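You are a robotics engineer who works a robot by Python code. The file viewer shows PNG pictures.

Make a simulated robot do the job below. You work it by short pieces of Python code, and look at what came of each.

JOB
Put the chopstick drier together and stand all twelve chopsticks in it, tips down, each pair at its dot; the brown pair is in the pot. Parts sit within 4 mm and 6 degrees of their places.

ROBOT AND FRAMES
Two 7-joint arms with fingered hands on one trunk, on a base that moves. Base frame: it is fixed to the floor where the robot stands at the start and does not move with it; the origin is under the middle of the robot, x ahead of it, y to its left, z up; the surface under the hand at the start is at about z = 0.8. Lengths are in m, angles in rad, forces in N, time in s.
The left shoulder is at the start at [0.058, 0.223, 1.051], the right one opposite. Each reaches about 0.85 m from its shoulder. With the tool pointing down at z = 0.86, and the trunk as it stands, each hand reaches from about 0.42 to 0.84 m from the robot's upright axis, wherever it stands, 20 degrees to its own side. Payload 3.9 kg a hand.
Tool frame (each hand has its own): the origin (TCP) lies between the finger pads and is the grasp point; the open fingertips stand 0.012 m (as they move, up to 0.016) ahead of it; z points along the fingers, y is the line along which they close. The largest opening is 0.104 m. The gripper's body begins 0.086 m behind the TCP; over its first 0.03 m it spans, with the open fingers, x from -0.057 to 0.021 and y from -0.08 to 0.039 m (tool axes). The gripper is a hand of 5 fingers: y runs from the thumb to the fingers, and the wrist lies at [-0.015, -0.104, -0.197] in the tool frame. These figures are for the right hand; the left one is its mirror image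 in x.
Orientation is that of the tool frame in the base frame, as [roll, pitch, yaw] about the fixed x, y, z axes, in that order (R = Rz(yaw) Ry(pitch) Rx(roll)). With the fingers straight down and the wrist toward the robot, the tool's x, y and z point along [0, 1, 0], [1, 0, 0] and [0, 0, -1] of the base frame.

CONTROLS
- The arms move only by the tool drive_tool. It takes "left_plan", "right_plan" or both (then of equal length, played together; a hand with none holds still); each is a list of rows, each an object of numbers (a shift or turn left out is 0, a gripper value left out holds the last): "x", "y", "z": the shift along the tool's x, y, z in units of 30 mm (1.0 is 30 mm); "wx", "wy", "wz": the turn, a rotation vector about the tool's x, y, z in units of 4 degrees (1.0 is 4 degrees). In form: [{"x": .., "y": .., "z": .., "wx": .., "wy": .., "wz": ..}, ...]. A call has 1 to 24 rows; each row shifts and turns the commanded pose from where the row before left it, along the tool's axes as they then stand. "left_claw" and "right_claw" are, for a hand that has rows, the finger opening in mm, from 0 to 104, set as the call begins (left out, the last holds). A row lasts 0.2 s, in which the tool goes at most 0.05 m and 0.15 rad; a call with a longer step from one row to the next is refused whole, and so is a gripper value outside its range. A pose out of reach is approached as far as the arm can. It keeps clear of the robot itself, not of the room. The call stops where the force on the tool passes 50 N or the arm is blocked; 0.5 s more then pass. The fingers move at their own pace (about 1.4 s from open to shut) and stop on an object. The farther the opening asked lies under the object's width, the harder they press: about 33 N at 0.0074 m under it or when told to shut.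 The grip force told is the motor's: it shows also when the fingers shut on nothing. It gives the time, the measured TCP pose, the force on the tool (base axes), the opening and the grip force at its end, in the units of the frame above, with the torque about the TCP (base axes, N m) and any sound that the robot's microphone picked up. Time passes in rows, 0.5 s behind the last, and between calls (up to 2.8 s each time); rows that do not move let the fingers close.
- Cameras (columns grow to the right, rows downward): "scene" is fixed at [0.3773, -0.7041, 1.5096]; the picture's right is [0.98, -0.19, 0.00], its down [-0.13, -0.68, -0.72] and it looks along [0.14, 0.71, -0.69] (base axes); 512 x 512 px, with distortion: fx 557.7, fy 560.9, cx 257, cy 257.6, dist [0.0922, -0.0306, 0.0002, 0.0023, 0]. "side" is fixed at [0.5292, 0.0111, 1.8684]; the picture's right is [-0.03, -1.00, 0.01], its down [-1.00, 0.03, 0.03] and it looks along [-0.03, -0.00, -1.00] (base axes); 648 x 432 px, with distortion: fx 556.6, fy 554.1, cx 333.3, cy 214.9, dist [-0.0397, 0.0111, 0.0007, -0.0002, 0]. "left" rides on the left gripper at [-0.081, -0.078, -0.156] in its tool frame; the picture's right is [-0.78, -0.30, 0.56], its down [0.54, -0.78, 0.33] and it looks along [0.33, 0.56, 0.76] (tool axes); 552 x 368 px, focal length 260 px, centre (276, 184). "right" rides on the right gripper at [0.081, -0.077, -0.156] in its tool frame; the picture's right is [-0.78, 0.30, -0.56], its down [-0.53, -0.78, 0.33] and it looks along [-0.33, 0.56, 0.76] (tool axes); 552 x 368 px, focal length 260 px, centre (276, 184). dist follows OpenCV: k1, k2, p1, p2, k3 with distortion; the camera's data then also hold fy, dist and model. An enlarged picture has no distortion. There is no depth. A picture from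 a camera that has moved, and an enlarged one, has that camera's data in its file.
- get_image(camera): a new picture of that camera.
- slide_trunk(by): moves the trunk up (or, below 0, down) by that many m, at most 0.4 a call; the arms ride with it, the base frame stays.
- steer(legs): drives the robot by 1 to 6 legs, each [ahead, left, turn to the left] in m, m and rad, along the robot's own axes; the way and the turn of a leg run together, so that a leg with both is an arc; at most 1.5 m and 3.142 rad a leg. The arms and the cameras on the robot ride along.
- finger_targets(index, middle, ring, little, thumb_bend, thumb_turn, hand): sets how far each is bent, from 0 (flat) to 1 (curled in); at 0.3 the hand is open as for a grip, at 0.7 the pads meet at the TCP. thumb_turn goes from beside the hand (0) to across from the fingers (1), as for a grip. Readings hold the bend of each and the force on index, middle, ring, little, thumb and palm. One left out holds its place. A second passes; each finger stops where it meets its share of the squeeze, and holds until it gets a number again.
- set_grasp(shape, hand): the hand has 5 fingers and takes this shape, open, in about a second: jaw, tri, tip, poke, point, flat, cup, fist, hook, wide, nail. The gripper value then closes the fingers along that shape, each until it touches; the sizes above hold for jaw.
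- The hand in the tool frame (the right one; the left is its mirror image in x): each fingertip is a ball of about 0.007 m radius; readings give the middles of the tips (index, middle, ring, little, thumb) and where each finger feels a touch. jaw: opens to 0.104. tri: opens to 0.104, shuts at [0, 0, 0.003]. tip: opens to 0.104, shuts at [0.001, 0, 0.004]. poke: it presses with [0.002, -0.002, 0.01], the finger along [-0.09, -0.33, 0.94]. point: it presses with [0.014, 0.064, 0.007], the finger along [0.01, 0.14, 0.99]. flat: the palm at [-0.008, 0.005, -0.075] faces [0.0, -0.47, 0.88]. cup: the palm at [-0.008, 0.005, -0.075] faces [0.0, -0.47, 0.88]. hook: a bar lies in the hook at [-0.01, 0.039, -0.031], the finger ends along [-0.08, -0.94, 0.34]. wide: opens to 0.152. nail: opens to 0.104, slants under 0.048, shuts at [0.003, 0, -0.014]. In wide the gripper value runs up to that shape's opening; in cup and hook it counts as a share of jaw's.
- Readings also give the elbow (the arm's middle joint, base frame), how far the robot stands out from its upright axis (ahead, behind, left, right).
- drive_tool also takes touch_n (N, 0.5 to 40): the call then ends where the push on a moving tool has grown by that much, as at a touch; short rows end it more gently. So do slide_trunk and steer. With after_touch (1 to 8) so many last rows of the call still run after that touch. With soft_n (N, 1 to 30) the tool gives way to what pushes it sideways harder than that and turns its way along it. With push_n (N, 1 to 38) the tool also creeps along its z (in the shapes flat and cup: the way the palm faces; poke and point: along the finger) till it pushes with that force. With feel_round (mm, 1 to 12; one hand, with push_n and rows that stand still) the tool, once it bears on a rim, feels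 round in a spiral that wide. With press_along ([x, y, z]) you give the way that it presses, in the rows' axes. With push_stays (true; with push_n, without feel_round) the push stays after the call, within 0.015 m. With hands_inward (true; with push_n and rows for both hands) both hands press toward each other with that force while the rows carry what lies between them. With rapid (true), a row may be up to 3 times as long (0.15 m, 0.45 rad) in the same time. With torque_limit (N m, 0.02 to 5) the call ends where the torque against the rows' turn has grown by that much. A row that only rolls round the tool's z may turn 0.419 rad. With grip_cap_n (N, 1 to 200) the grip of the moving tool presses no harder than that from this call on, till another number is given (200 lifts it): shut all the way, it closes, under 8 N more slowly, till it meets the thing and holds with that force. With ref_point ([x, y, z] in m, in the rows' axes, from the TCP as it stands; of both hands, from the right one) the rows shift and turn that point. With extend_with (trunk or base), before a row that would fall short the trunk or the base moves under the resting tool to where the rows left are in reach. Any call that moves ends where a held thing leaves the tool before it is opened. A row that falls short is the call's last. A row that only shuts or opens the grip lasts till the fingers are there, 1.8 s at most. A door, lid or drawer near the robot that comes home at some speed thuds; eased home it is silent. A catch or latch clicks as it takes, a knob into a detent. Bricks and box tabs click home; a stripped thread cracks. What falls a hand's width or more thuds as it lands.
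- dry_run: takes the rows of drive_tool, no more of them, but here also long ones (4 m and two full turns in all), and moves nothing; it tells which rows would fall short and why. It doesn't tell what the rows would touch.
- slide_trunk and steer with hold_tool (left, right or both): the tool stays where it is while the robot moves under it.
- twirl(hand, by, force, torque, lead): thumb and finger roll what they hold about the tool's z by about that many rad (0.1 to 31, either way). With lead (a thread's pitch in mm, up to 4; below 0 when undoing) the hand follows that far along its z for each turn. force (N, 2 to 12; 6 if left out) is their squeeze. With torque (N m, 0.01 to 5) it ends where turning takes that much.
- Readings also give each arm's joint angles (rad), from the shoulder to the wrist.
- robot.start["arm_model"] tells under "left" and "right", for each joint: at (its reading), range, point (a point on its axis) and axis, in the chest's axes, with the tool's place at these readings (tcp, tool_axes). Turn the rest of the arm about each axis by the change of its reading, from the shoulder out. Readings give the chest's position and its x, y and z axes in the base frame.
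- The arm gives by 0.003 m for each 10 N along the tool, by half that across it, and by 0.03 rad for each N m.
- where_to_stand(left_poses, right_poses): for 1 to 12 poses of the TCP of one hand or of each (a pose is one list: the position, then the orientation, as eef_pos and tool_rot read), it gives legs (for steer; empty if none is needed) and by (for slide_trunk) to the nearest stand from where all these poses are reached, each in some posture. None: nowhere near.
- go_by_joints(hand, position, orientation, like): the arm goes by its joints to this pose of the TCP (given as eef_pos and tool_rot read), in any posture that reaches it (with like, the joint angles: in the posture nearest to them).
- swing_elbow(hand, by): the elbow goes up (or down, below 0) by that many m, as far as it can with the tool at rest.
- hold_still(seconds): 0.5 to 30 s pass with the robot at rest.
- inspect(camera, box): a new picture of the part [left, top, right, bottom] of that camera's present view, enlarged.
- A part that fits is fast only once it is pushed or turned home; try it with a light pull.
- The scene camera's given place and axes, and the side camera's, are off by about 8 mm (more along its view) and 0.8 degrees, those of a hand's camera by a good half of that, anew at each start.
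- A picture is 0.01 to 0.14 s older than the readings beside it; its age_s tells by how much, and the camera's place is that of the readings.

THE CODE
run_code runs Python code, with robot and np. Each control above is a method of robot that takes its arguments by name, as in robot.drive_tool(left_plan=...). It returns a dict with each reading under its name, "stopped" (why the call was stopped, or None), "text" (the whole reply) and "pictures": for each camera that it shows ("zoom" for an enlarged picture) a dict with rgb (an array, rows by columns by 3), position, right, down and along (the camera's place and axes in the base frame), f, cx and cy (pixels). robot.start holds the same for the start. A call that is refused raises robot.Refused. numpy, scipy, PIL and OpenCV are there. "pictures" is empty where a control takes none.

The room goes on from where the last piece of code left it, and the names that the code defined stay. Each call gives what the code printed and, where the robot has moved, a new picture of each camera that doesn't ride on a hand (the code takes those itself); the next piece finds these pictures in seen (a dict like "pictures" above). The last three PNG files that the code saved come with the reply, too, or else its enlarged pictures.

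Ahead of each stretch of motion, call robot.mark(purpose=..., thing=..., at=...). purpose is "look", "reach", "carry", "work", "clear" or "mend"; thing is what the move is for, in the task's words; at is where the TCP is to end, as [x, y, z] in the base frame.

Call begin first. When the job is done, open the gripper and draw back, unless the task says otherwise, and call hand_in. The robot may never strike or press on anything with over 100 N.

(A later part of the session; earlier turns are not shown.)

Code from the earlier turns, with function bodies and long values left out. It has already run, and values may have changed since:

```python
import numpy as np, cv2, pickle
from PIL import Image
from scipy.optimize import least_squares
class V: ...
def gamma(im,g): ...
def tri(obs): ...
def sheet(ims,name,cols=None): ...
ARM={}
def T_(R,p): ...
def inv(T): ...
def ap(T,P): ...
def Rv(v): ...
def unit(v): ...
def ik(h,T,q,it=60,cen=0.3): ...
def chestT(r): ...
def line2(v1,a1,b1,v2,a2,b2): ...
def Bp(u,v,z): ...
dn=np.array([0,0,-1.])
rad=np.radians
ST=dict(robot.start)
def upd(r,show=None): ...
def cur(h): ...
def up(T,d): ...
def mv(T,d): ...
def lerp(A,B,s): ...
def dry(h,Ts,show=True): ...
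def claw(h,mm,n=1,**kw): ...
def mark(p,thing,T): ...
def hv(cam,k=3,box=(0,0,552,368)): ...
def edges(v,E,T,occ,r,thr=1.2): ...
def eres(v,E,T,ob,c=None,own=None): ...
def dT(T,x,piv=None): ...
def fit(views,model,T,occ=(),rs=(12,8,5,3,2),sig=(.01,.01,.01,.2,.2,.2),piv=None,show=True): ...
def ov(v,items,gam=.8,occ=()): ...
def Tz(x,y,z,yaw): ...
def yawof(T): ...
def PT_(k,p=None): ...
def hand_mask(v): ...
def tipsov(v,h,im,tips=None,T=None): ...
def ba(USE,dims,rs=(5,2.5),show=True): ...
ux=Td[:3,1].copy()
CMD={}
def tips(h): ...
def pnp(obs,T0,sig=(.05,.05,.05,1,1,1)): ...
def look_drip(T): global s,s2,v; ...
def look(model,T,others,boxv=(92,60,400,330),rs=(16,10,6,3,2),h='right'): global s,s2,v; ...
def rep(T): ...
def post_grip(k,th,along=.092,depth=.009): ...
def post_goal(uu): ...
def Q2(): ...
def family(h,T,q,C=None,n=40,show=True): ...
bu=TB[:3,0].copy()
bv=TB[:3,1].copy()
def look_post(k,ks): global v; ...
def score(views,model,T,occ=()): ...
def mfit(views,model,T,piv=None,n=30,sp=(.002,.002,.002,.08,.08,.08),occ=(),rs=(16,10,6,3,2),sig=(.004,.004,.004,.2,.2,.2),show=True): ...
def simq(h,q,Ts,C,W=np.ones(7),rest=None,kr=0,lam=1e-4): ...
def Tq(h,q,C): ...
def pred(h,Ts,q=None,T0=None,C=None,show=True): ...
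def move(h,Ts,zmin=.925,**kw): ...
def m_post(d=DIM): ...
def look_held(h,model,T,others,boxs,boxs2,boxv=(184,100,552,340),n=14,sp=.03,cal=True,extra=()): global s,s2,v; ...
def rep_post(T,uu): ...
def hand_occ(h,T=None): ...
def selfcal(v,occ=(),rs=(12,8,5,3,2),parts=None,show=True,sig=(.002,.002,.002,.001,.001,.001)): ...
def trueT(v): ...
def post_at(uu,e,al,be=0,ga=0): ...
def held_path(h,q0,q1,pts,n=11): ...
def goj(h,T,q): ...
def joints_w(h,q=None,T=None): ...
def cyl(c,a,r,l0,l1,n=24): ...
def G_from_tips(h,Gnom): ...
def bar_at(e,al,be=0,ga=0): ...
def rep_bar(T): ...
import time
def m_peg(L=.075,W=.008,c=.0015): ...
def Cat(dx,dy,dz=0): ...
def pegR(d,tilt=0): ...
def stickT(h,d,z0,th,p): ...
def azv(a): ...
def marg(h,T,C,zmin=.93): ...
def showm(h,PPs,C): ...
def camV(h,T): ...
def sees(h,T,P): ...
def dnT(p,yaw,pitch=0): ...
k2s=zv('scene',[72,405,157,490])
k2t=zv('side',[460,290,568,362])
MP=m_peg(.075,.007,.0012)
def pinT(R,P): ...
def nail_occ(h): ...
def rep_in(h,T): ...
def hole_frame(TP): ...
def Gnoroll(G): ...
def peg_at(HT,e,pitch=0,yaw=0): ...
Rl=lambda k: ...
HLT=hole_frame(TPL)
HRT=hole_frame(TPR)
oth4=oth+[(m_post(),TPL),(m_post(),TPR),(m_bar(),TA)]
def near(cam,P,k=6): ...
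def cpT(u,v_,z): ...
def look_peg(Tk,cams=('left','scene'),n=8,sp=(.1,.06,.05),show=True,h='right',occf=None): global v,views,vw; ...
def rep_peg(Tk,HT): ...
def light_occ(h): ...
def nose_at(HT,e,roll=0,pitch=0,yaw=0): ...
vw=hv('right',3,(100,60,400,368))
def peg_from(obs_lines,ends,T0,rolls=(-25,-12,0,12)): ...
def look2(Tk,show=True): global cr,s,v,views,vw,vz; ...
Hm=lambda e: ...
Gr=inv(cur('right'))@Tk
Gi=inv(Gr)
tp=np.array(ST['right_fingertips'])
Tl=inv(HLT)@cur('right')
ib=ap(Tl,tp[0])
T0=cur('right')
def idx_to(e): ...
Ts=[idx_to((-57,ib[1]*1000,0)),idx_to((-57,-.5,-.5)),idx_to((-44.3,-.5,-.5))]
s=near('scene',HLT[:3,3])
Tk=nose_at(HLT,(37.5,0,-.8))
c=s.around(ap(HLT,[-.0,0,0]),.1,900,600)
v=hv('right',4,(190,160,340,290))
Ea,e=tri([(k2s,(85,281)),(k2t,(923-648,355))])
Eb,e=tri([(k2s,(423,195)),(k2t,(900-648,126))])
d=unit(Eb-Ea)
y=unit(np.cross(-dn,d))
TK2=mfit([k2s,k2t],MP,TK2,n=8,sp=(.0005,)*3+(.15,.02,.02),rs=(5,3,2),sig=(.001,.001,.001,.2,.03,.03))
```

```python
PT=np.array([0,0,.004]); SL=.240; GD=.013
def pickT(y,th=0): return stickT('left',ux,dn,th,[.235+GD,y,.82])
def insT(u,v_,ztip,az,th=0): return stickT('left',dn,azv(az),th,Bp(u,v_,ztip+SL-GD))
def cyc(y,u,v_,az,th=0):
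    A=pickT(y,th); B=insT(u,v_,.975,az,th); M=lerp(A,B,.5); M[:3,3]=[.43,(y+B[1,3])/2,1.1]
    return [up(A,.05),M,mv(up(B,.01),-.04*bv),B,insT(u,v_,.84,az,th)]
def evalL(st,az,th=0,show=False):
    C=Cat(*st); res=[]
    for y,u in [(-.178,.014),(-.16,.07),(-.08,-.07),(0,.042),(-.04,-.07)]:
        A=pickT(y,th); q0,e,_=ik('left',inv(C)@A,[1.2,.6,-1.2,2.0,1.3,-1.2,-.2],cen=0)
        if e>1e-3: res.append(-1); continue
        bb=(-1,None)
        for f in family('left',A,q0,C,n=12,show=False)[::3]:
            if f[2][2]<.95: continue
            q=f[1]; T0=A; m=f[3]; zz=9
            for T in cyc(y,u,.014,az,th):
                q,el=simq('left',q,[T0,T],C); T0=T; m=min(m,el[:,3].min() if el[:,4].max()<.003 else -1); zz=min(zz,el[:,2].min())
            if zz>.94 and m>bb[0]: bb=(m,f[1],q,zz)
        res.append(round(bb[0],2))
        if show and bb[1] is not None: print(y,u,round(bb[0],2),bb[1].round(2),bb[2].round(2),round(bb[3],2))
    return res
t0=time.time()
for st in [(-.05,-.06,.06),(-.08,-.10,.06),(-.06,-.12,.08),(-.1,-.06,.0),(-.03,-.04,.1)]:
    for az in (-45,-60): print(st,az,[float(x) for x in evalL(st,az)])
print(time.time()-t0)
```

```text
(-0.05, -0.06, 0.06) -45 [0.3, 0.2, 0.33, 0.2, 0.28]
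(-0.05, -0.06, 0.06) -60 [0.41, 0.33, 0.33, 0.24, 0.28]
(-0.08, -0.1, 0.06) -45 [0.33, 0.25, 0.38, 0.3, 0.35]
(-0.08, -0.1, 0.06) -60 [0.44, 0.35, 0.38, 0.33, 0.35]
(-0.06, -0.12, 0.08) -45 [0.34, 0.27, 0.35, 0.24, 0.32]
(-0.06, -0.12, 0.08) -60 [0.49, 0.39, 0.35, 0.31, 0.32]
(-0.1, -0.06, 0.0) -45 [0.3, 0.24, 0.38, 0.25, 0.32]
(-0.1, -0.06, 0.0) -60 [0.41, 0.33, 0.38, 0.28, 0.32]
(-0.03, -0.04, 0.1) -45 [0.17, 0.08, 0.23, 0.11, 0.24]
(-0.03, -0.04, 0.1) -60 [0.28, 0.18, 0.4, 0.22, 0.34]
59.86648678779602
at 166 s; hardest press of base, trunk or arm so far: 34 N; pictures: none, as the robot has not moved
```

```python
T0=cur('right'); T1=mv(T0,-.03*bv+.01*bu+[0,0,.008]); mark('clear','peg',T1)
r=move('right',[T1],ease=(0,0),v=.02,ref='meas')
mark('reach','peg',[.232,-.31,.82])
r=upd(robot.steer(legs=[[-.08,0,0]]),['left','right']); print(r['text'][:200]); print(ST['chest position'])
r=upd(robot.slide_trunk(by=.06),['left','right']); print(chestT(ST).round(4),ST['left_elbow'],ST['right_elbow'])
for h in ARM: CMD[h]=cur(h)
```

```text
t=166.9 right p=[0.6583, -0.0184, 0.9617] F=[-0.8, 0.6, -0.2] M=[-0.02, 0.01, 0.0] open=0.0131 grip=0.0 ff=[0.0, 0.1, 0.0, 0.0, 0.0, 0.1] q=[1.89, 0.11, -1.51, 1.15, 1.33, -0.91, 0.1]
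  rows 2 err mm [-1.6  0.9  0.6] deg [-0.07 -0.09 -0.06] meas-cmd [-1.6  0.1 -1.9]
  elbow [0.3837, -0.3601, 1.0984] pred dq [ 0.02 -0.   -0.02  0.    0.01  0.01  0.01]
t=168.6 left p=[0.4219, 0.1113, 1.0194] F=[0.4, -0.8, 0.0] M=[-0.01, 0.01, 0.0] open=0.0673 grip=0.0 ff=[0.0, 0.1, 0.0, 0.0, 0.1, 0.1] q=[1.64, 1.19, -0.98, 1.94, 1.73, -1.14, -0.01]
t=168.6 right p=[0.5804, -0.0185, 0.9622] F=[0.9, 0.0, -0.2] M=[0.0, 0.06, -0.01] open=0.0131 grip=0.1 ff=[0.0, 0.0, 0.0, 0.0, 0.1, 0.0] q=[1.89, 0.11, -1.51, 1.15, 1.33, -0.91, 0.09]
time: 168.6
left_eef_pos: [0.4219, 0.1113, 1.0194]
left_tool_rot: [2.88, 0.002, 0.791]
left_force: [0.4, -0.8, 0.0]
left_wrist_torque: [-0.01, 0.01, 0.0]
left_opening: 0.0673
left_grasp_force: 0.0
lef
[-0.0569, -0.1192, 1.0532]
t=170.0 left p=[0.4221, 0.1121, 1.0787] F=[-0.3, 0.8, 0.6] M=[0.0, 0.02, 0.0] open=0.0673 grip=0.0 ff=[0.0, 0.1, 0.0, 0.0, 0.0, 0.0] q=[1.26, 1.0, -0.58, 1.87, 1.56, -1.34, -0.03]
t=170.0 right p=[0.5809, -0.0185, 1.0197] F=[0.8, 0.1, -0.4] M=[0.0, 0.04, -0.01] open=0.0131 grip=0.0 ff=[0.1, 0.0, 0.0, 0.0, 0.0, 0.0] q=[1.53, -0.03, -0.96, 1.02, 0.92, -1.17, -0.16]
[[ 0.9955  0.0001  0.0949 -0.0799]
 [-0.0003  1.      0.0019 -0.1174]
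 [-0.0949 -0.0019  0.9955  1.1165]
 [ 0.      0.      0.      1.    ]] [0.1341, 0.3741, 1.0549] [0.2812, -0.3168, 1.0778]
at 170 s; hardest press of base, trunk or arm so far: 34 N; pictures: scene, side
```

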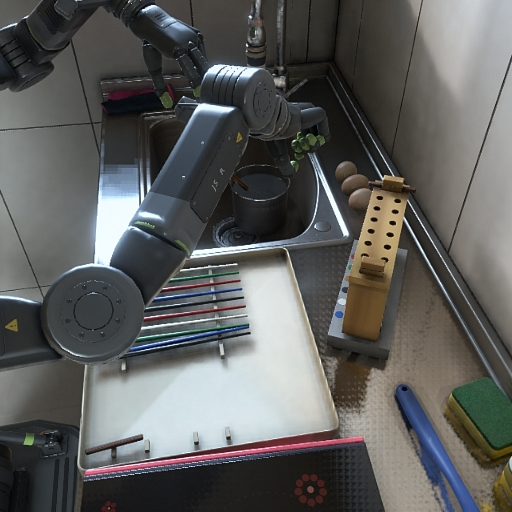

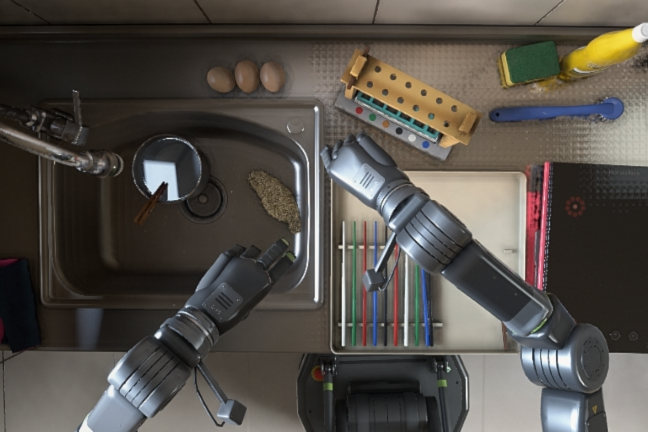

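```python
d2=unit(TK2[:3,0]*[1,1,0]); PTp=np.array([.0005,0,.0035])
def tipT(R,P): return T_(R,np.asarray(P)-R@PTp)
Pg2=TK2[:3,3]-.0255*d2; Pg2[2]=.8152
for t in (10,15):
    Rk=pegR(d2,t); Ri=pegR(HRT[:3,0],t); A=tipT(Rk,Pg2); I0=tipT(Ri,ap(HRT,[-.087,0,.003])); I1=tipT(Ri,ap(HRT,[-.033,0,0]))
    Ts=[up(A,.05),A,up(A,.05),I0,I1]; print(t); pred('right',Ts); dry('right',[lerp(cur('right'),Ts[0],.5)]+Ts)
```

```text
10
    [ 0.232 -0.31   0.869] q [ 0.69  1.28 -0.68  2.37  1.68 -1.11 -0.82] elbow [ 0.031 -0.65   1.035] min z 0.983 margin 0.15 err 0.0
    [ 0.232 -0.31   0.819] q [ 0.58  1.26 -0.75  2.32  1.57 -1.01 -0.88] elbow [ 0.024 -0.647  1.021] min z 9 margin 0.15 err 0.0
    [ 0.232 -0.31   0.869] q [ 0.69  1.28 -0.68  2.37  1.68 -1.11 -0.82] elbow [ 0.03  -0.65   1.035] min z 9 margin 0.15 err 0.0
    [ 0.56  -0.162  0.976] q [ 1.44  0.28 -0.92  1.19  1.18 -1.34 -0.39] elbow [ 0.272 -0.415  1.055] min z 0.99 margin 0.15 err 0.0
    [ 0.607 -0.188  0.973] q [ 1.5   0.21 -0.9   0.88  1.23 -1.3  -0.61] elbow [ 0.279 -0.394  1.075] min z 1.055 margin 0.61 err 0.0
dry: every row is in reach
15
    [ 0.232 -0.31   0.869] q [ 0.68  1.35 -0.71  2.42  1.63 -0.99 -0.84] elbow [ 0.017 -0.657  1.053] min z 0.985 margin 0.09 err 0.0
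    [ 0.232 -0.31   0.819] q [ 0.57  1.32 -0.79  2.37  1.5  -0.89 -0.9 ] elbow [ 0.014 -0.654  1.037] min z 9 margin 0.09 err 0.0
    [ 0.232 -0.31   0.869] q [ 0.68  1.35 -0.71  2.42  1.63 -0.99 -0.84] elbow [ 0.017 -0.657  1.053] min z 9 margin 0.09 err 0.0
    [ 0.559 -0.162  0.975] q [ 1.42  0.3  -0.93  1.27  1.1  -1.32 -0.36] elbow [ 0.269 -0.421  1.05 ] min z 0.992 margin 0.09 err 0.0
    [ 0.607 -0.188  0.973] q [ 1.48  0.24 -0.91  1.    1.15 -1.27 -0.57] elbow [ 0.276 -0.404  1.066] min z 1.05 margin 0.65 err 0.0
dry: every row is in reach
at 170 s; hardest press of base, trunk or arm so far: 34 N; pictures: scene, side
```

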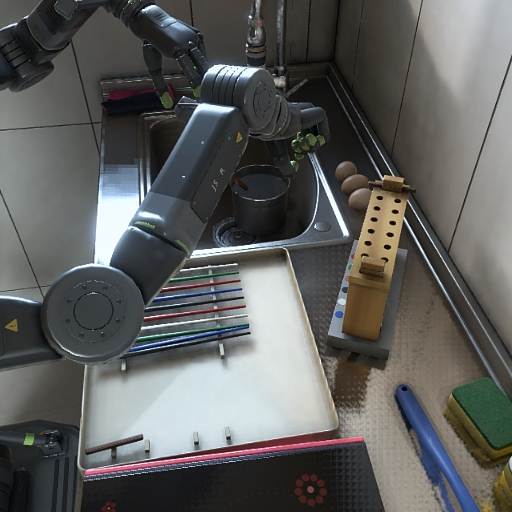

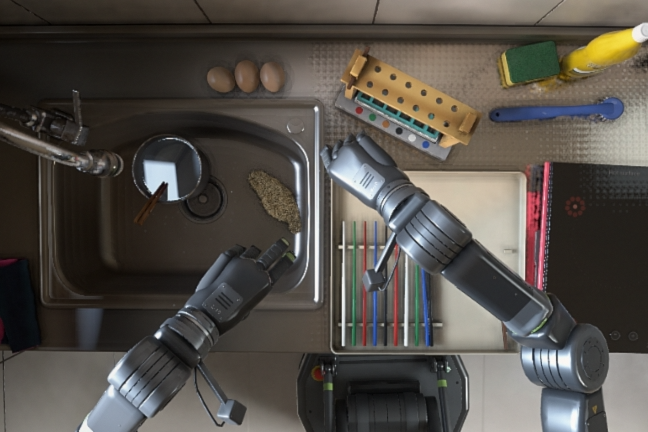

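```python
t=3; Rk=pegR(d2,t); Ri=pegR(HRT[:3,0],t); A=tipT(Rk,Pg2+.0015*Rk[:,1]); I0=tipT(Ri,ap(HRT,[-.087,0,.003])); I1=tipT(Ri,ap(HRT,[-.033,0,0]))
pred('right',[up(A,.1),A,up(A,.05),I0,I1])
mark('reach','peg',A)
upd(robot.set_grasp(shape='tip',hand='right'),'right')
r=move('right',[mv(A,[.02,.02,.085]),up(A,.032)],claw=14,blend=.05,ref='cmd',grip_cap_n=6); tips('right')
v=hv('right',6,(190,160,340,290)); s=near('scene',Pg2+[.01,0,.02]); s2=near('side',Pg2)
Image.fromarray(tipsov(v,'right',ov(v,[(MP,TK2)],gam=.7))).save('a.png'); sheet([gamma(s.rgb,.7),s2],'b')
```

```text
[ 0.232 -0.309  0.919] q [ 0.81  1.14 -0.56  2.3   1.83 -1.39 -0.68] elbow [ 0.066 -0.634  1.016] min z 0.992 margin 0.22 err 0.0
    [ 0.232 -0.309  0.819] q [ 0.57  1.14 -0.66  2.24  1.62 -1.2  -0.85] elbow [ 0.039 -0.633  0.991] min z 9 margin 0.22 err 0.0
    [ 0.232 -0.309  0.869] q [ 0.67  1.16 -0.61  2.29  1.72 -1.29 -0.77] elbow [ 0.05  -0.635  1.005] min z 9 margin 0.23 err 0.0
    [ 0.56  -0.162  0.976] q [ 1.45  0.24 -0.87  1.06  1.26 -1.39 -0.44] elbow [ 0.275 -0.403  1.059] min z 0.979 margin 0.23 err 0.0
    [ 0.608 -0.188  0.973] q [ 1.55  0.15 -0.85  0.68  1.29 -1.35 -0.69] elbow [ 0.283 -0.374  1.089] min z 1.059 margin 0.55 err 0.0
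t=170.9 right p=[0.5805, -0.0175, 1.0221] F=[0.6, -0.3, -0.9] M=[-0.02, -0.02, -0.02] open=0.0977 grip=0.0 ff=[0.1, 0.0, 0.0, 0.1, 0.0, 0.0] q=[1.53, -0.03, -0.96, 1.02, 0.92, -1.17, -0.16]
t=175.3 right p=[0.2304, -0.3078, 0.8525] F=[0.9, 0.8, 1.2] M=[-0.02, 0.03, 0.01] open=0.014 grip=0.0 ff=[0.0, 0.1, 0.0, 0.0, 0.0, 0.1] q=[0.63, 1.13, -0.62, 2.27, 1.67, -1.27, -0.78]
  rows 14 err mm [-1.8  0.7  1.8] deg [0.14 0.15 0.11] meas-cmd [-1.8  0.7  1.8]
  elbow [0.0486, -0.6347, 0.9928] pred dq [-0.02 -0.04  0.03 -0.01 -0.02 -0.03  0.01]
tips [[0.3, 14.1, 3.2], [-8.7, -3.3, -47.8], [-25.4, -7.0, -55.2], [-36.6, -8.2, -62.4], [0.0, -15.1, 2.9]] {'right_touch': [[0.003, 0.0016, -0.0135], None, None, None, [0.0034, -0.0054, -0.0148]]}
at 175 s; hardest press of base, trunk or arm so far: 34 N; pictures: scene, side, a.png, b.png
```

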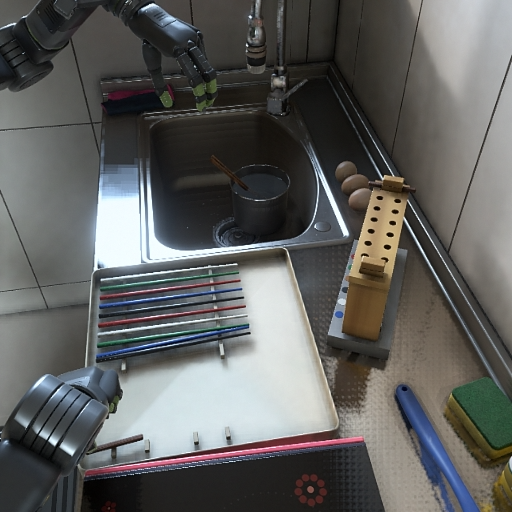

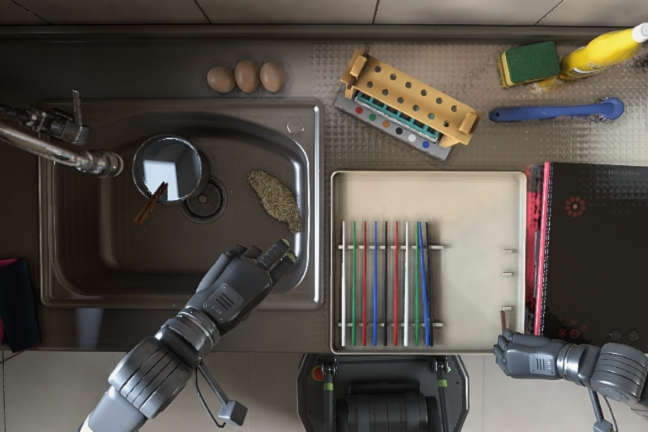

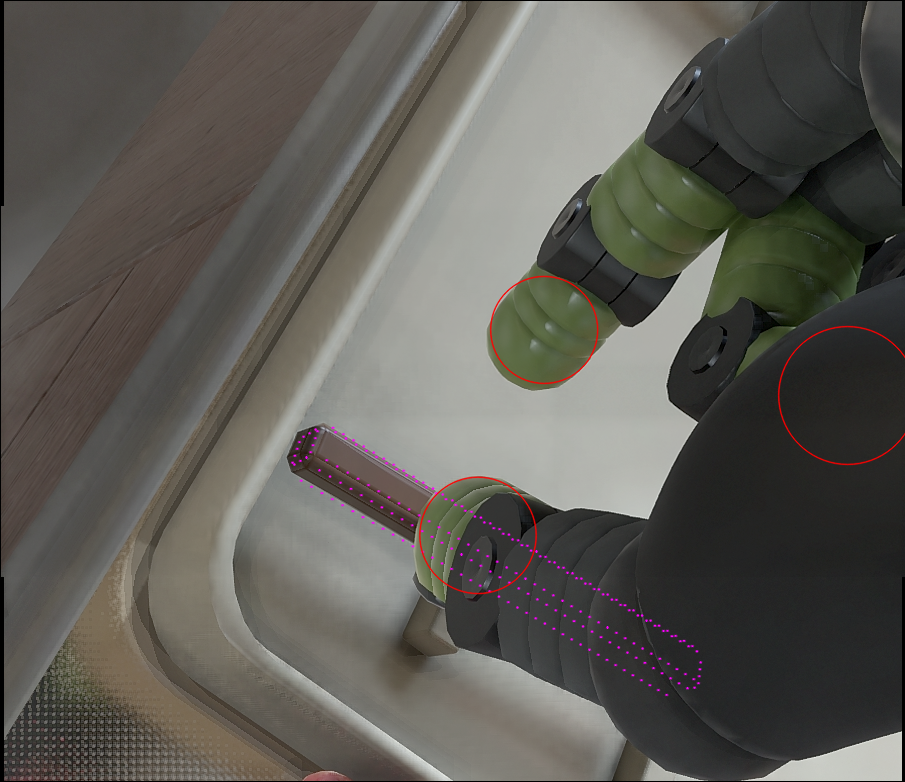

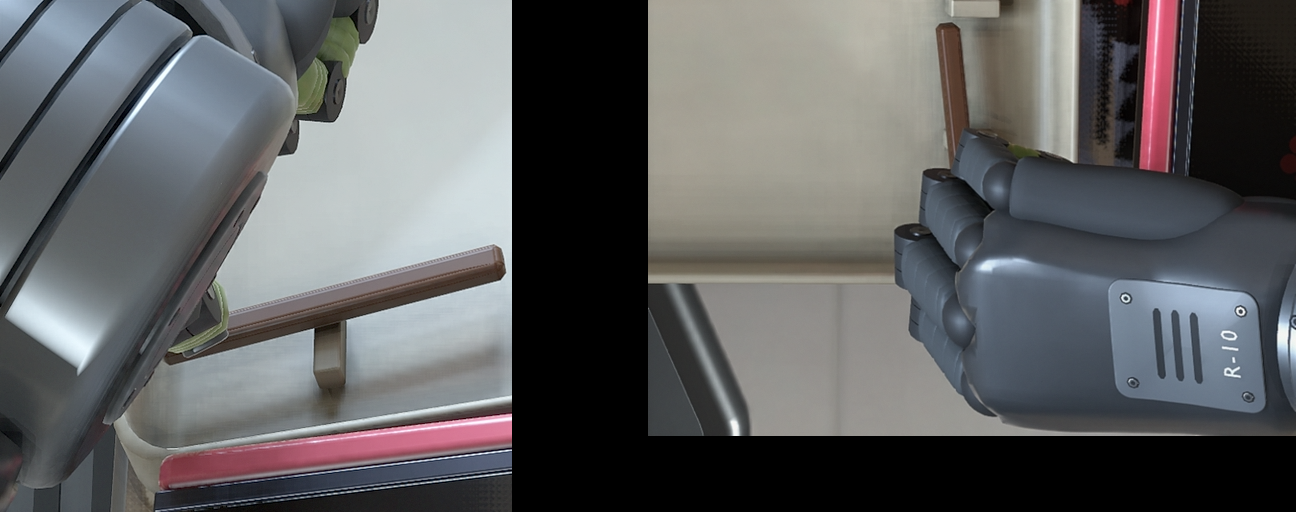

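```python
Tt=cur('right'); Ti=inv(Tt)
for nm,uv,x in [('thumb IP',(478,565),.008),('idx DIP',(568,218),.009),('idx PIP',(682,88),.012)]: print(nm,(ap(Ti,v.onplane(uv,ap(Tt,[x,0,0]),Tt[:3,0]))*1000).round(1))
PTp=np.array([.0005,-.0005,.0035]); A=tipT(Rk,Pg2+.001*Rk[:,1]+.001*d2)
r=move('right',[A],v=.012,ref='cmd',touch_n=4); print('pinch',ap(cur('right'),PTp),'peg',Pg2)
v=hv('right',6,(190,160,340,290)); Image.fromarray(tipsov(v,'right',ov(v,[(MP,TK2)],gam=.7))).save('a.png')
```

```text
thumb IP [  8.  -25.3 -15. ]
idx DIP [  9.   21.6 -10.3]
idx PIP [ 12.   29.9 -33.2]
t=177.1 right p=[0.2316, -0.3077, 0.8201] F=[0.3, 0.1, -0.5] M=[0.02, 0.0, 0.01] open=0.014 grip=0.2 ff=[0.1, 0.1, 0.0, 0.0, 0.0, 0.0] q=[0.58, 1.13, -0.68, 2.24, 1.61, -1.2, -0.84]
  rows 6 err mm [-1.6  0.7  1.4] deg [0.13 0.2  0.05] meas-cmd [-1.6  0.7  1.4]
  elbow [0.0411, -0.6352, 0.9874] pred dq [ 0.01  0.01 -0.02  0.01  0.01  0.01  0.  ]
pinch [ 0.2313 -0.3082  0.8166] peg [ 0.2321 -0.31    0.8152]
at 177 s; hardest press of base, trunk or arm so far: 34 N; pictures: scene, side, a.png
```

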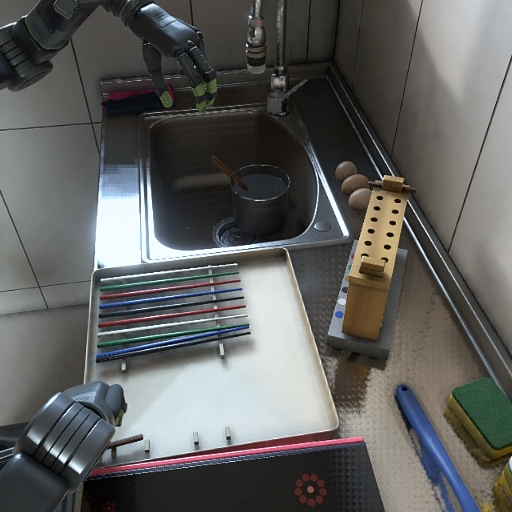

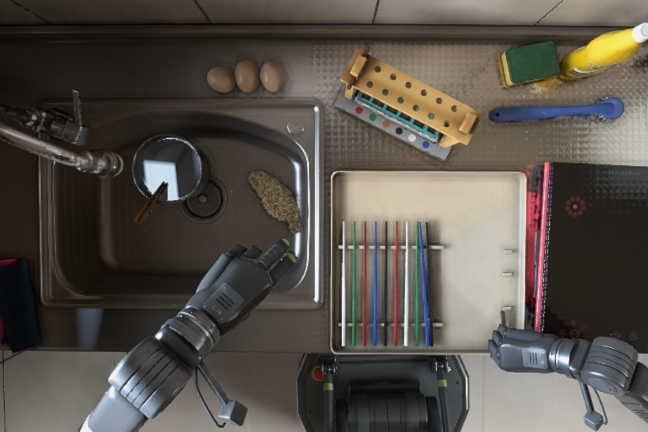

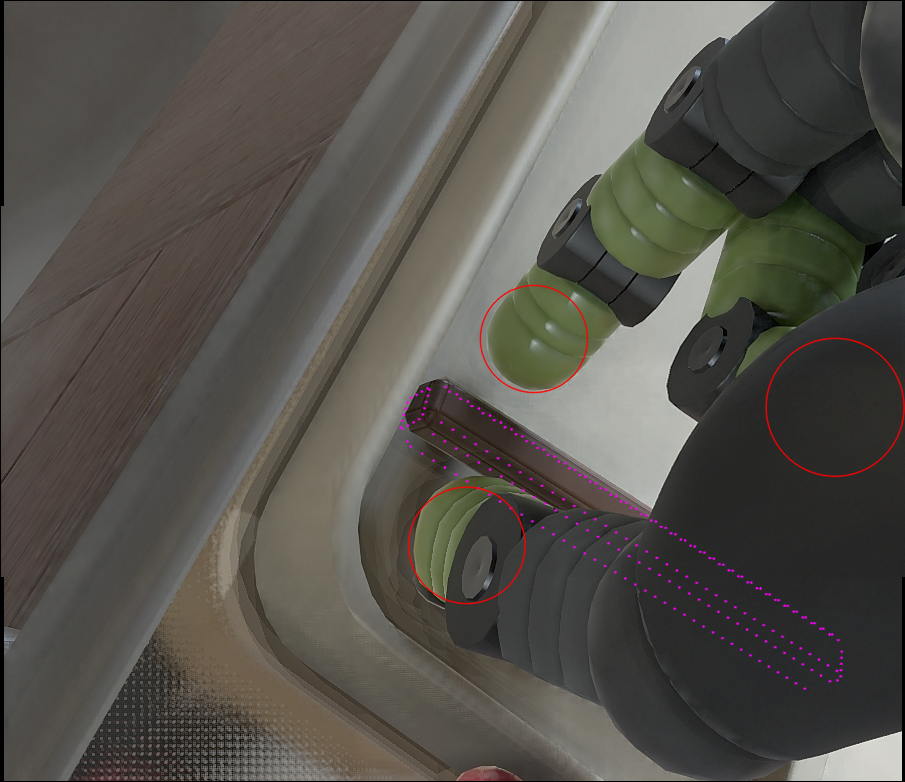

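```python
r=claw('right',0,grip_cap_n=6); tips('right'); print(r['text'][:100])
v0=hv('right',6,(190,160,340,290)); Gk=inv(cur('right'))@TK2
Image.fromarray(tipsov(v0,'right',ov(v0,[(MP,TK2)],gam=.7))).save('a.png'); s=near('scene',TK2[:3,3]); s.save('b',.7)
```

```text
t=178.4 right p=[0.2315, -0.3077, 0.8204] F=[0.1, 0.0, -0.3] M=[-0.04, -0.02, 0.03] open=0.0036 grip=6.1 ff=[5.9, 0.0, 0.0, 0.0, 5.8, 0.0] q=[0.58, 1.13, -0.68, 2.24, 1.61, -1.2, -0.84]
tips [[0.8, 7.6, 3.8], [-8.8, -3.5, -52.2], [-24.4, -6.5, -61.0], [-36.0, -8.4, -66.7], [0.1, -10.1, 2.0]] {'right_touch': [[0.0009, 0.003, 0.0043], None, None, None, [-0.0007, -0.0044, 0.0036]]}
time: 178.4
left_eef_pos: [0.4199, 0.112, 1.0804]
left_tool_rot: [2.882, -0.002, 0.79]
left_force: [
at 178 s; hardest press of base, trunk or arm so far: 34 N; pictures: scene, side, a.png, b.png
```

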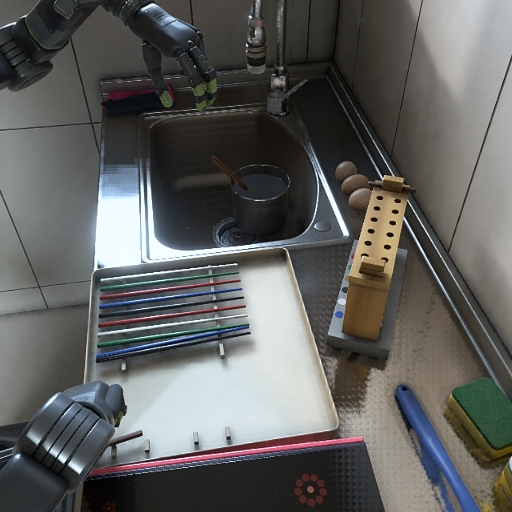

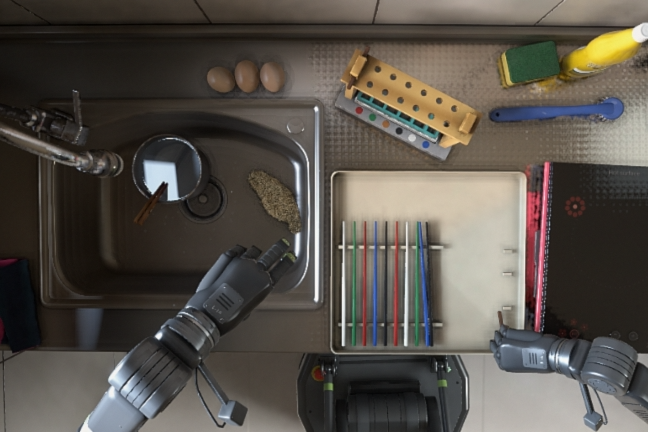

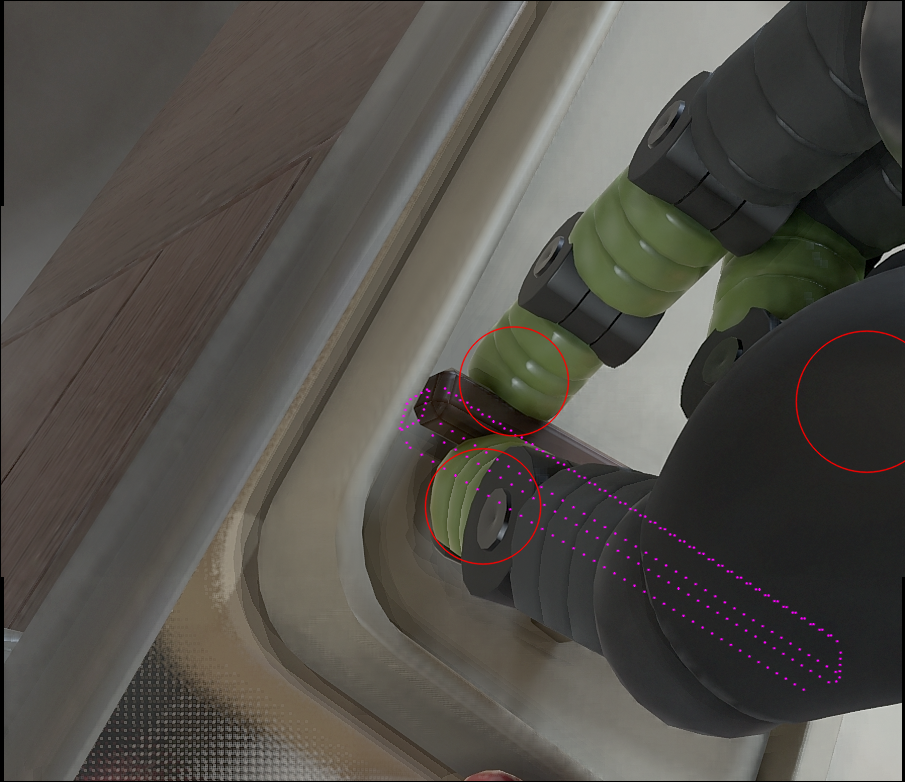

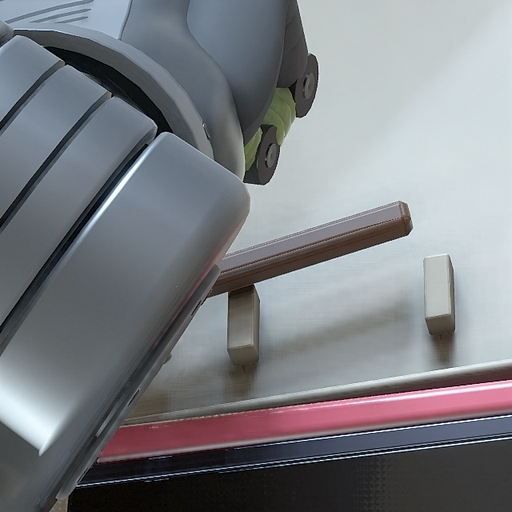

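```python
s2=near('side',TK2[:3,3])
def tip_occ(h):
    tp=np.array(ST[h+'_fingertips']); a=np.array; i,t=tp[0],tp[4]
    B=[(i+a([-.005,-.002,-.02]),i+a([.005,.012,.005])),(t+a([-.006,-.012,-.02]),t+a([.006,.003,.006])),(a([-.008,-.036,-.09]),a([.009,-.014,-.01])),(a([-.006,.012,-.09]),a([.014,.036,-.012])),(a([-.048,-.008,-.09]),a([-.004,.038,-.027])),
       (a([-.055,-.04,-.13]),a([.02,.04,-.062])),(a([-.05,-.14,-.25]),a([.02,-.02,-.13])),(a([-.014,-.045,-.1]),a([.014,-.012,-.04]))]
    if h=='left': B=B[:2]+[(a([-hi[0],lo[1],lo[2]]),a([-lo[0],hi[1],hi[2]])) for lo,hi in B[2:]]
    return (cur(h),B)
Tk=mfit([v0,s,s2],MP,TK2,n=10,sp=(.001,.001,.001,.1,.04,.06),occ=[tip_occ('right')],rs=(14,8,5,3,2),piv=Pg2); Gk=rep_in('right',Tk)
sheet([ov(x.around(Tk[:3,3],.1,660,600),[(MP,Tk)],occ=[tip_occ('right')],gam=.65) for x in (v0,s,s2)],'b')
Gn=Gnoroll(Gk); Te=nose_at(HRT,(-25.5,0,3))@inv(Gn); T0=cur('right')
mark('carry','peg',nose_at(HRT,(28,0,0))@inv(Gn))
Ts=[up(T0,.06),mv(Te,-.07*bv+[0,0,.012]),Te]
r=move('right',Ts,v=.04,blend=.04,ref='meas'); tips('right')
Tk=cur('right')@Gk
v=hv('right',6,(190,160,340,290)); vw=hv('right',3,(100,20,440,368)); selfcal(vw,[tip_occ('right'),hand_occ('right'),(Tk,MP[1])],parts=oth4); v.own=vw.own
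vl=hv('left',4,(180,20,420,200)); selfcal(vl,[hand_occ('left'),hand_occ('right')],parts=oth4)
vz=near('left',Tk[:3,3]); vz.own=vl.own; s=near('scene',Tk[:3,3]); s2=near('side',Tk[:3,3])
views=[v,vz,s]; cr=[x.around(Tk[:3,3],.11,660,600) for x in views]
sheet([ov(x,[(MP,Tk)]+oth4,occ=[tip_occ('right')],gam=.6) for x in cr],'a')
```

```text
mfit [68, 67, 67, 66, 65, 64] of 129 shift at pivot [-0.   0.4 -2.5] deg [-7.   0.8  4.1]
in hand: centre [-25.3  -0.3  10. ] axis [-0.994  0.07   0.078] up [-0.054  0.304 -0.951]
t=182.6 right p=[0.5606, -0.1595, 0.979] F=[0.3, 1.3, 0.8] M=[0.04, 0.01, 0.05] open=0.0041 grip=6.0 ff=[6.1, 0.1, 0.0, 0.0, 6.1, 0.0] q=[1.44, 0.24, -0.87, 1.11, 1.18, -1.39, -0.34]
  rows 15 err mm [ 1.5 -0.4 -0.9] deg [0.01 0.22 0.09] meas-cmd [ 0.2 -0.3  0.5]
  elbow [0.2746, -0.404, 1.0562] pred dq [-0.01  0.    0.02  0.02 -0.01 -0.01  0.  ]
tips [[0.8, 7.6, 3.8], [-8.5, -2.0, -58.9], [-25.0, -5.6, -66.3], [-36.5, -5.2, -71.4], [0.3, -9.1, 3.6]] {'right_touch': [[0.0013, 0.0032, 0.0036], None, None, None, [-0.0007, -0.0031, 0.0034]]}
selfcal right [-0.88  0.24 -0.8  -0.1   0.4  -0.75] [242, 242, 242, 242, 242]
selfcal left [ 0.17 -0.2   1.74 -0.2  -0.44  0.2 ] [375, 375, 375, 375, 375]
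at 183 s; hardest press of base, trunk or arm so far: 34 N; pictures: scene, side, b.png, a.png
```

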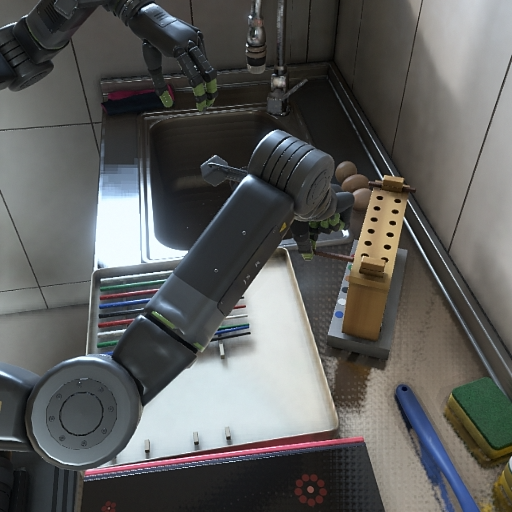

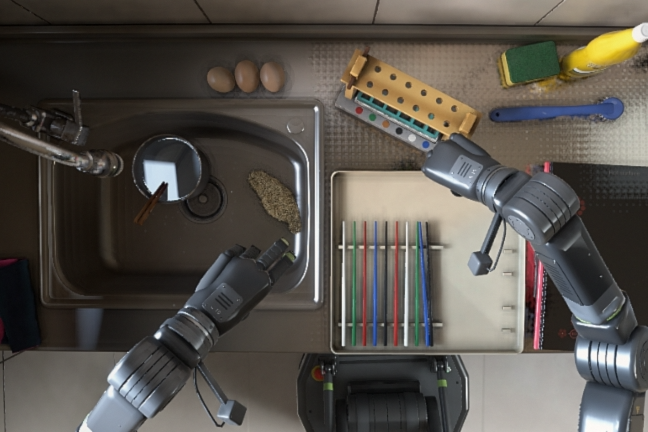

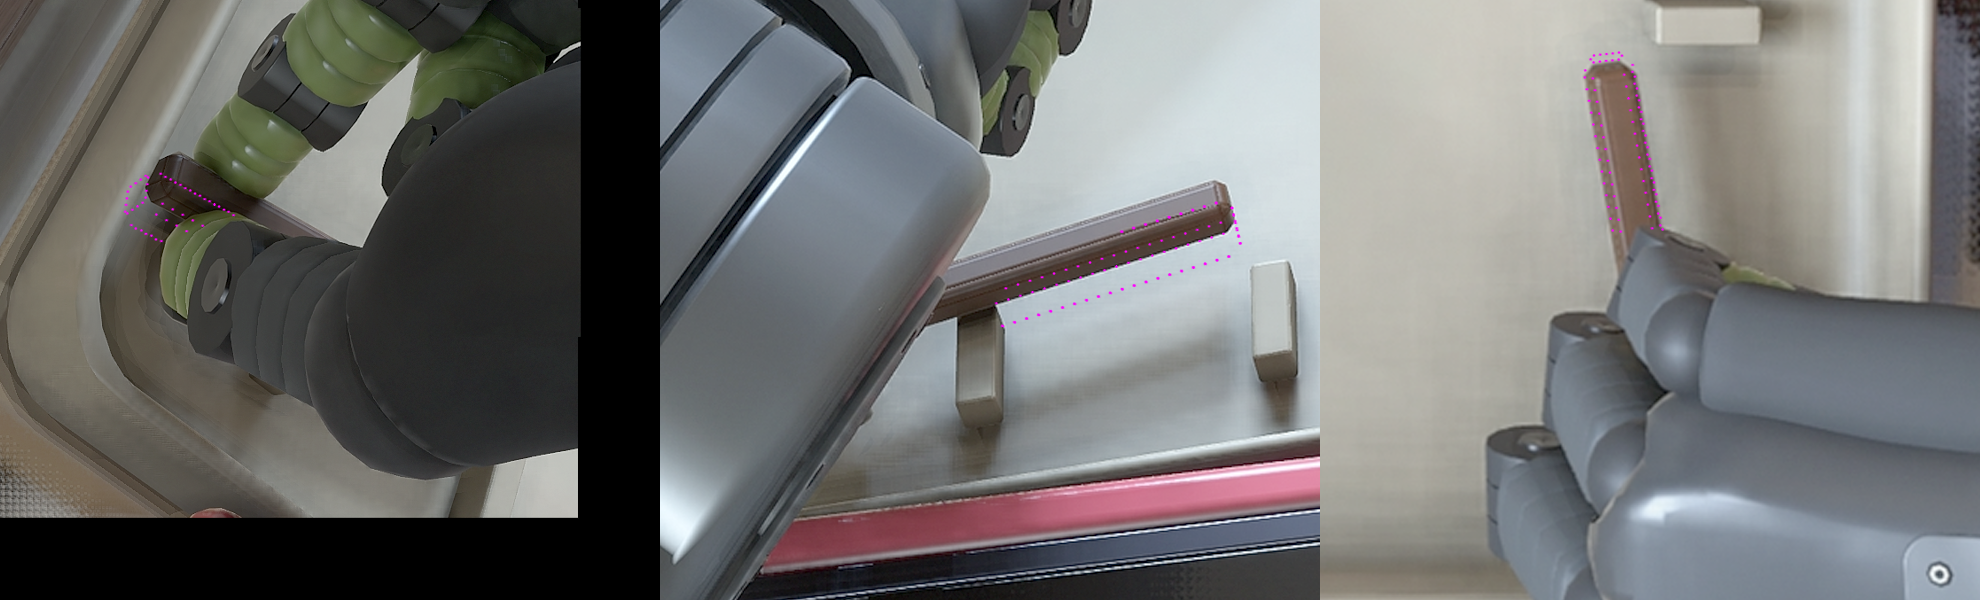

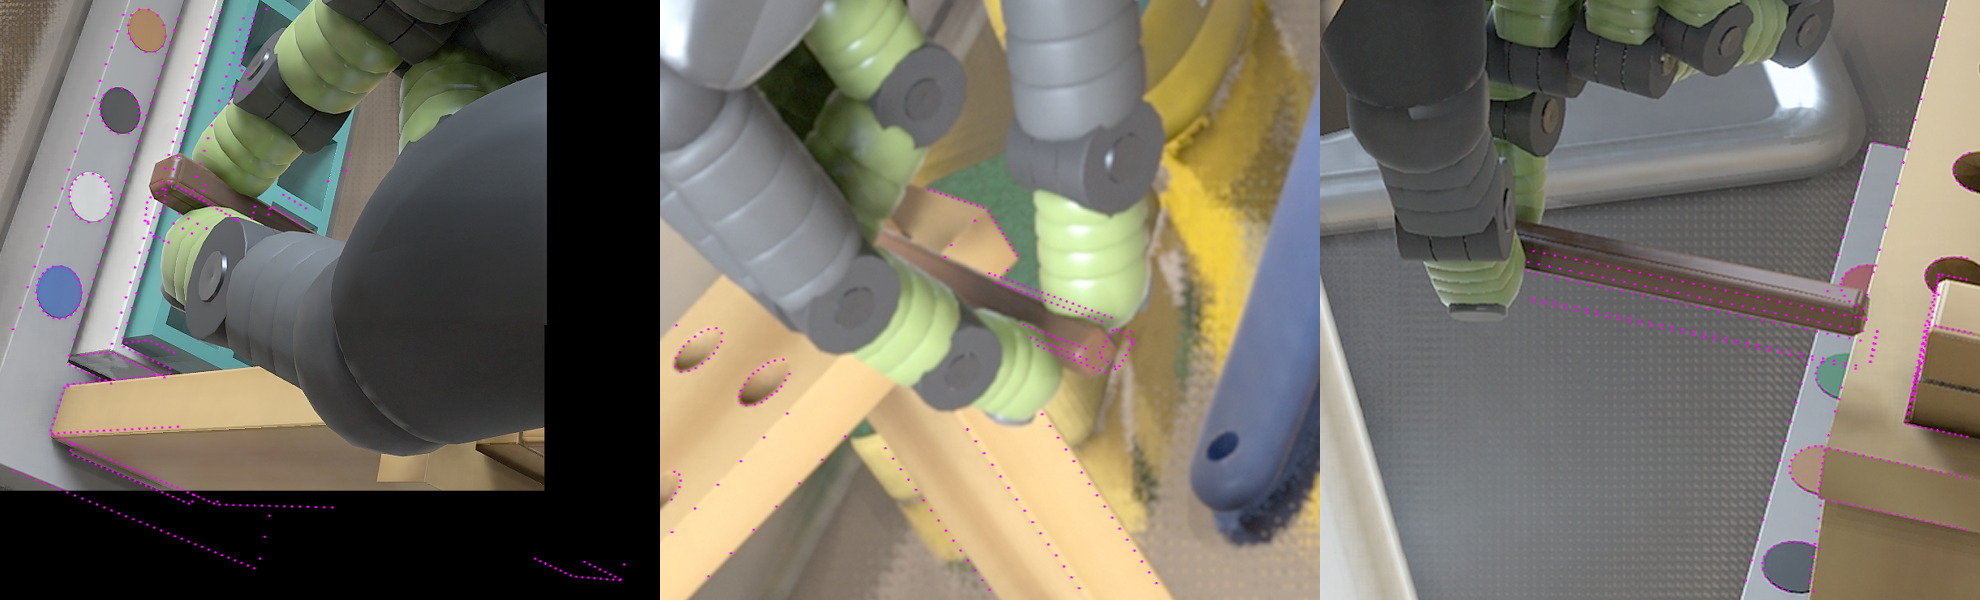

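```python
light_occ=tip_occ
Ta_,Tk=peg_from([(cr[0],(290,228)),(cr[1],(240,252)),(cr[2],(205,246))],[(cr[0],(165,180),-1),(cr[1],(440,347),-1),(cr[2],(542,311),1)],Tk)
rep_peg(Ta_,HRT); rep_peg(Tk,HRT); G4=inv(trueT(vw))@Tk; print((G4[:3,3]*1000).round(1),G4[:3,:3].T.round(3),((trueT(vw)-cur('right'))[:3,3]*1000).round(1))
cr2=[x.around(ap(Tk,[k,0,0]),.07,660,600) for x,k in zip(views,(-.02,0,.015))]
sheet([ov(x,[(MP,Tk)]+oth4,occ=[tip_occ('right')],gam=.6) for x in cr2],'a')
```

```text
res px [-16.1   2.2   4.8  -1.   -5.7  -3.4  -0.4   2.1  -2.9]
[69, 70, 79, 84]
in hole frame [-64.    2.6   7. ] deg [-0.  -1.9 -1.5] nose [-26.5   1.6   8.3]
in hole frame [-63.7   2.4   6.7] deg [ 9.9 -1.6 -1.8] nose [-26.2   1.2   7.8]
[-23.4   2.5   4.9] [[-0.998  0.035  0.051]
 [ 0.025  0.984 -0.177]
 [-0.057 -0.176 -0.983]] [-0.5 -0.7  0.4]
at 183 s; hardest press of base, trunk or arm so far: 34 N; pictures: a.png
```

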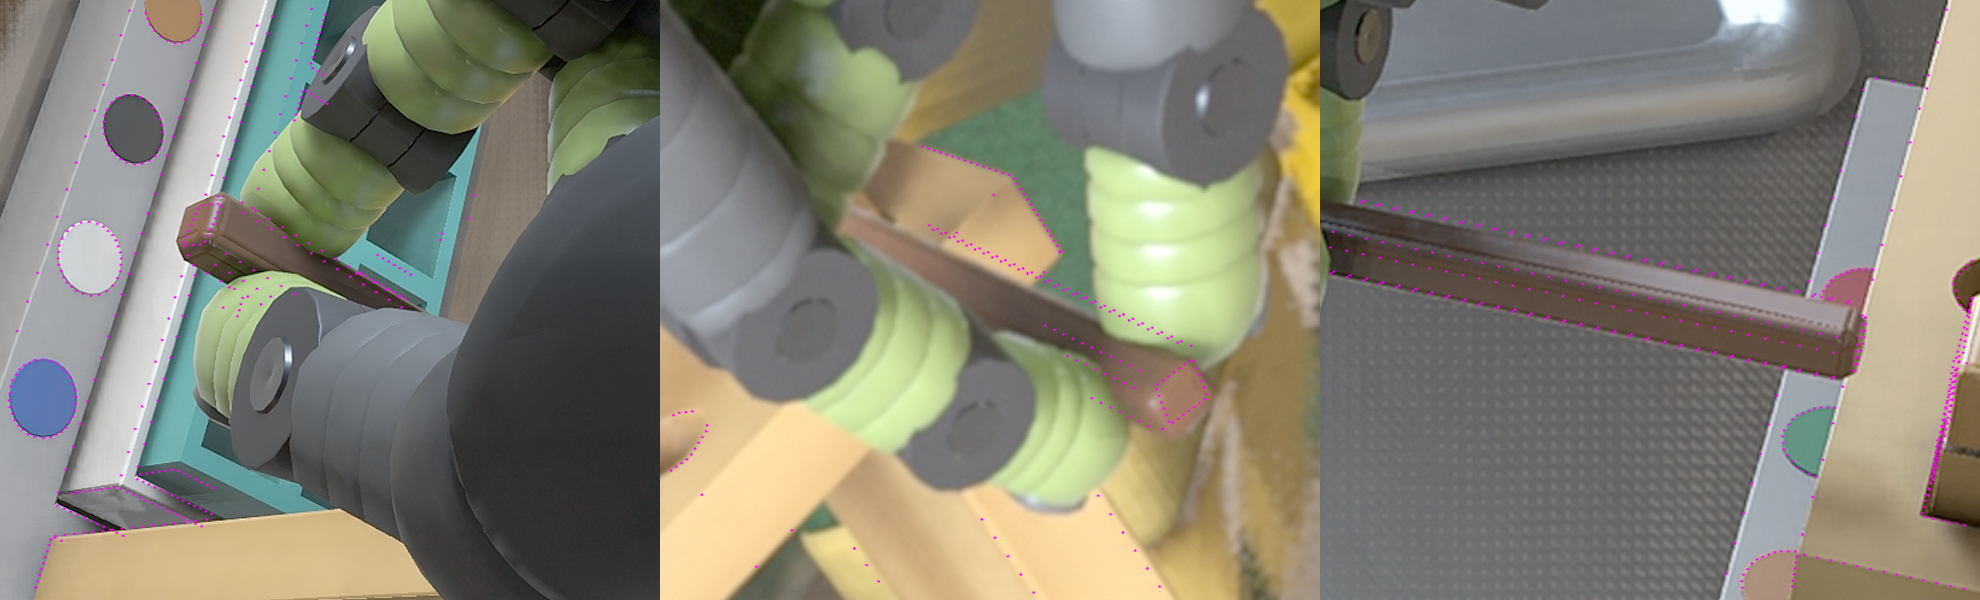

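```python
def sil(vv,T,W=.007,c=.0012,L=.075):
    "image lines of the two long silhouette edges"
    h=W/2; pts=[(sa*a,sb*b) for a,b in[(h,h-c),(h-c,h)] for sa in(1,-1) for sb in(1,-1)]
    cam=ap(inv(T),vv.pose()[0])[1:]; ang=[np.arctan2((p-cam)@[cam[1],-cam[0]],-(p-cam)@cam) for p in np.array(pts)]
    return [vv.proj(ap(T,[[-L/2,*pts[i]],[L/2,*pts[i]]])) for i in(int(np.argmin(ang)),int(np.argmax(ang)))]
def peg_sil(edge_pts,ends,T0,roll=0):
    d=T0[:3,0]; y=unit(np.cross(-dn,d)); T0=T_(np.array([d,y,np.cross(d,y)]).T@Rv([rad(roll),0,0]),T0[:3,3])
    def f(x):
        T=dT(T0,x); o=[]
        for vv,uv,w in edge_pts:
            ds=[]
            for a,b in sil(vv,T): t=unit(b-a); ds.append((np.array(uv)-a)@[-t[1],t[0]])
            o.append(w*min(ds,key=abs))
        for vv,uv,sg,w in ends: o+=list(w*(vv.proj(ap(T,[sg*.0375,0,0]))-uv))
        return np.r_[o,x/[.05,.05,.05,1,1,1],(x[3:]@d)/.02]
    sol=least_squares(f,np.zeros(6),x_scale=.01); print('res px',sol.fun[:-7].round(1)); return dT(T0,sol.x)
big=[x.around(ap(Tk,[k,0,0]),sz,950,700) for x,k,sz in zip(views,(-.022,-.005,.01),(.045,.05,.075))]
sheet([gamma(x.rgb,.6) for x in big[:2]],'a'); big[2].save('b',.6)
```

```text
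at 183 s; hardest press of base, trunk or arm so far: 34 N; pictures: a.png, b.png
```

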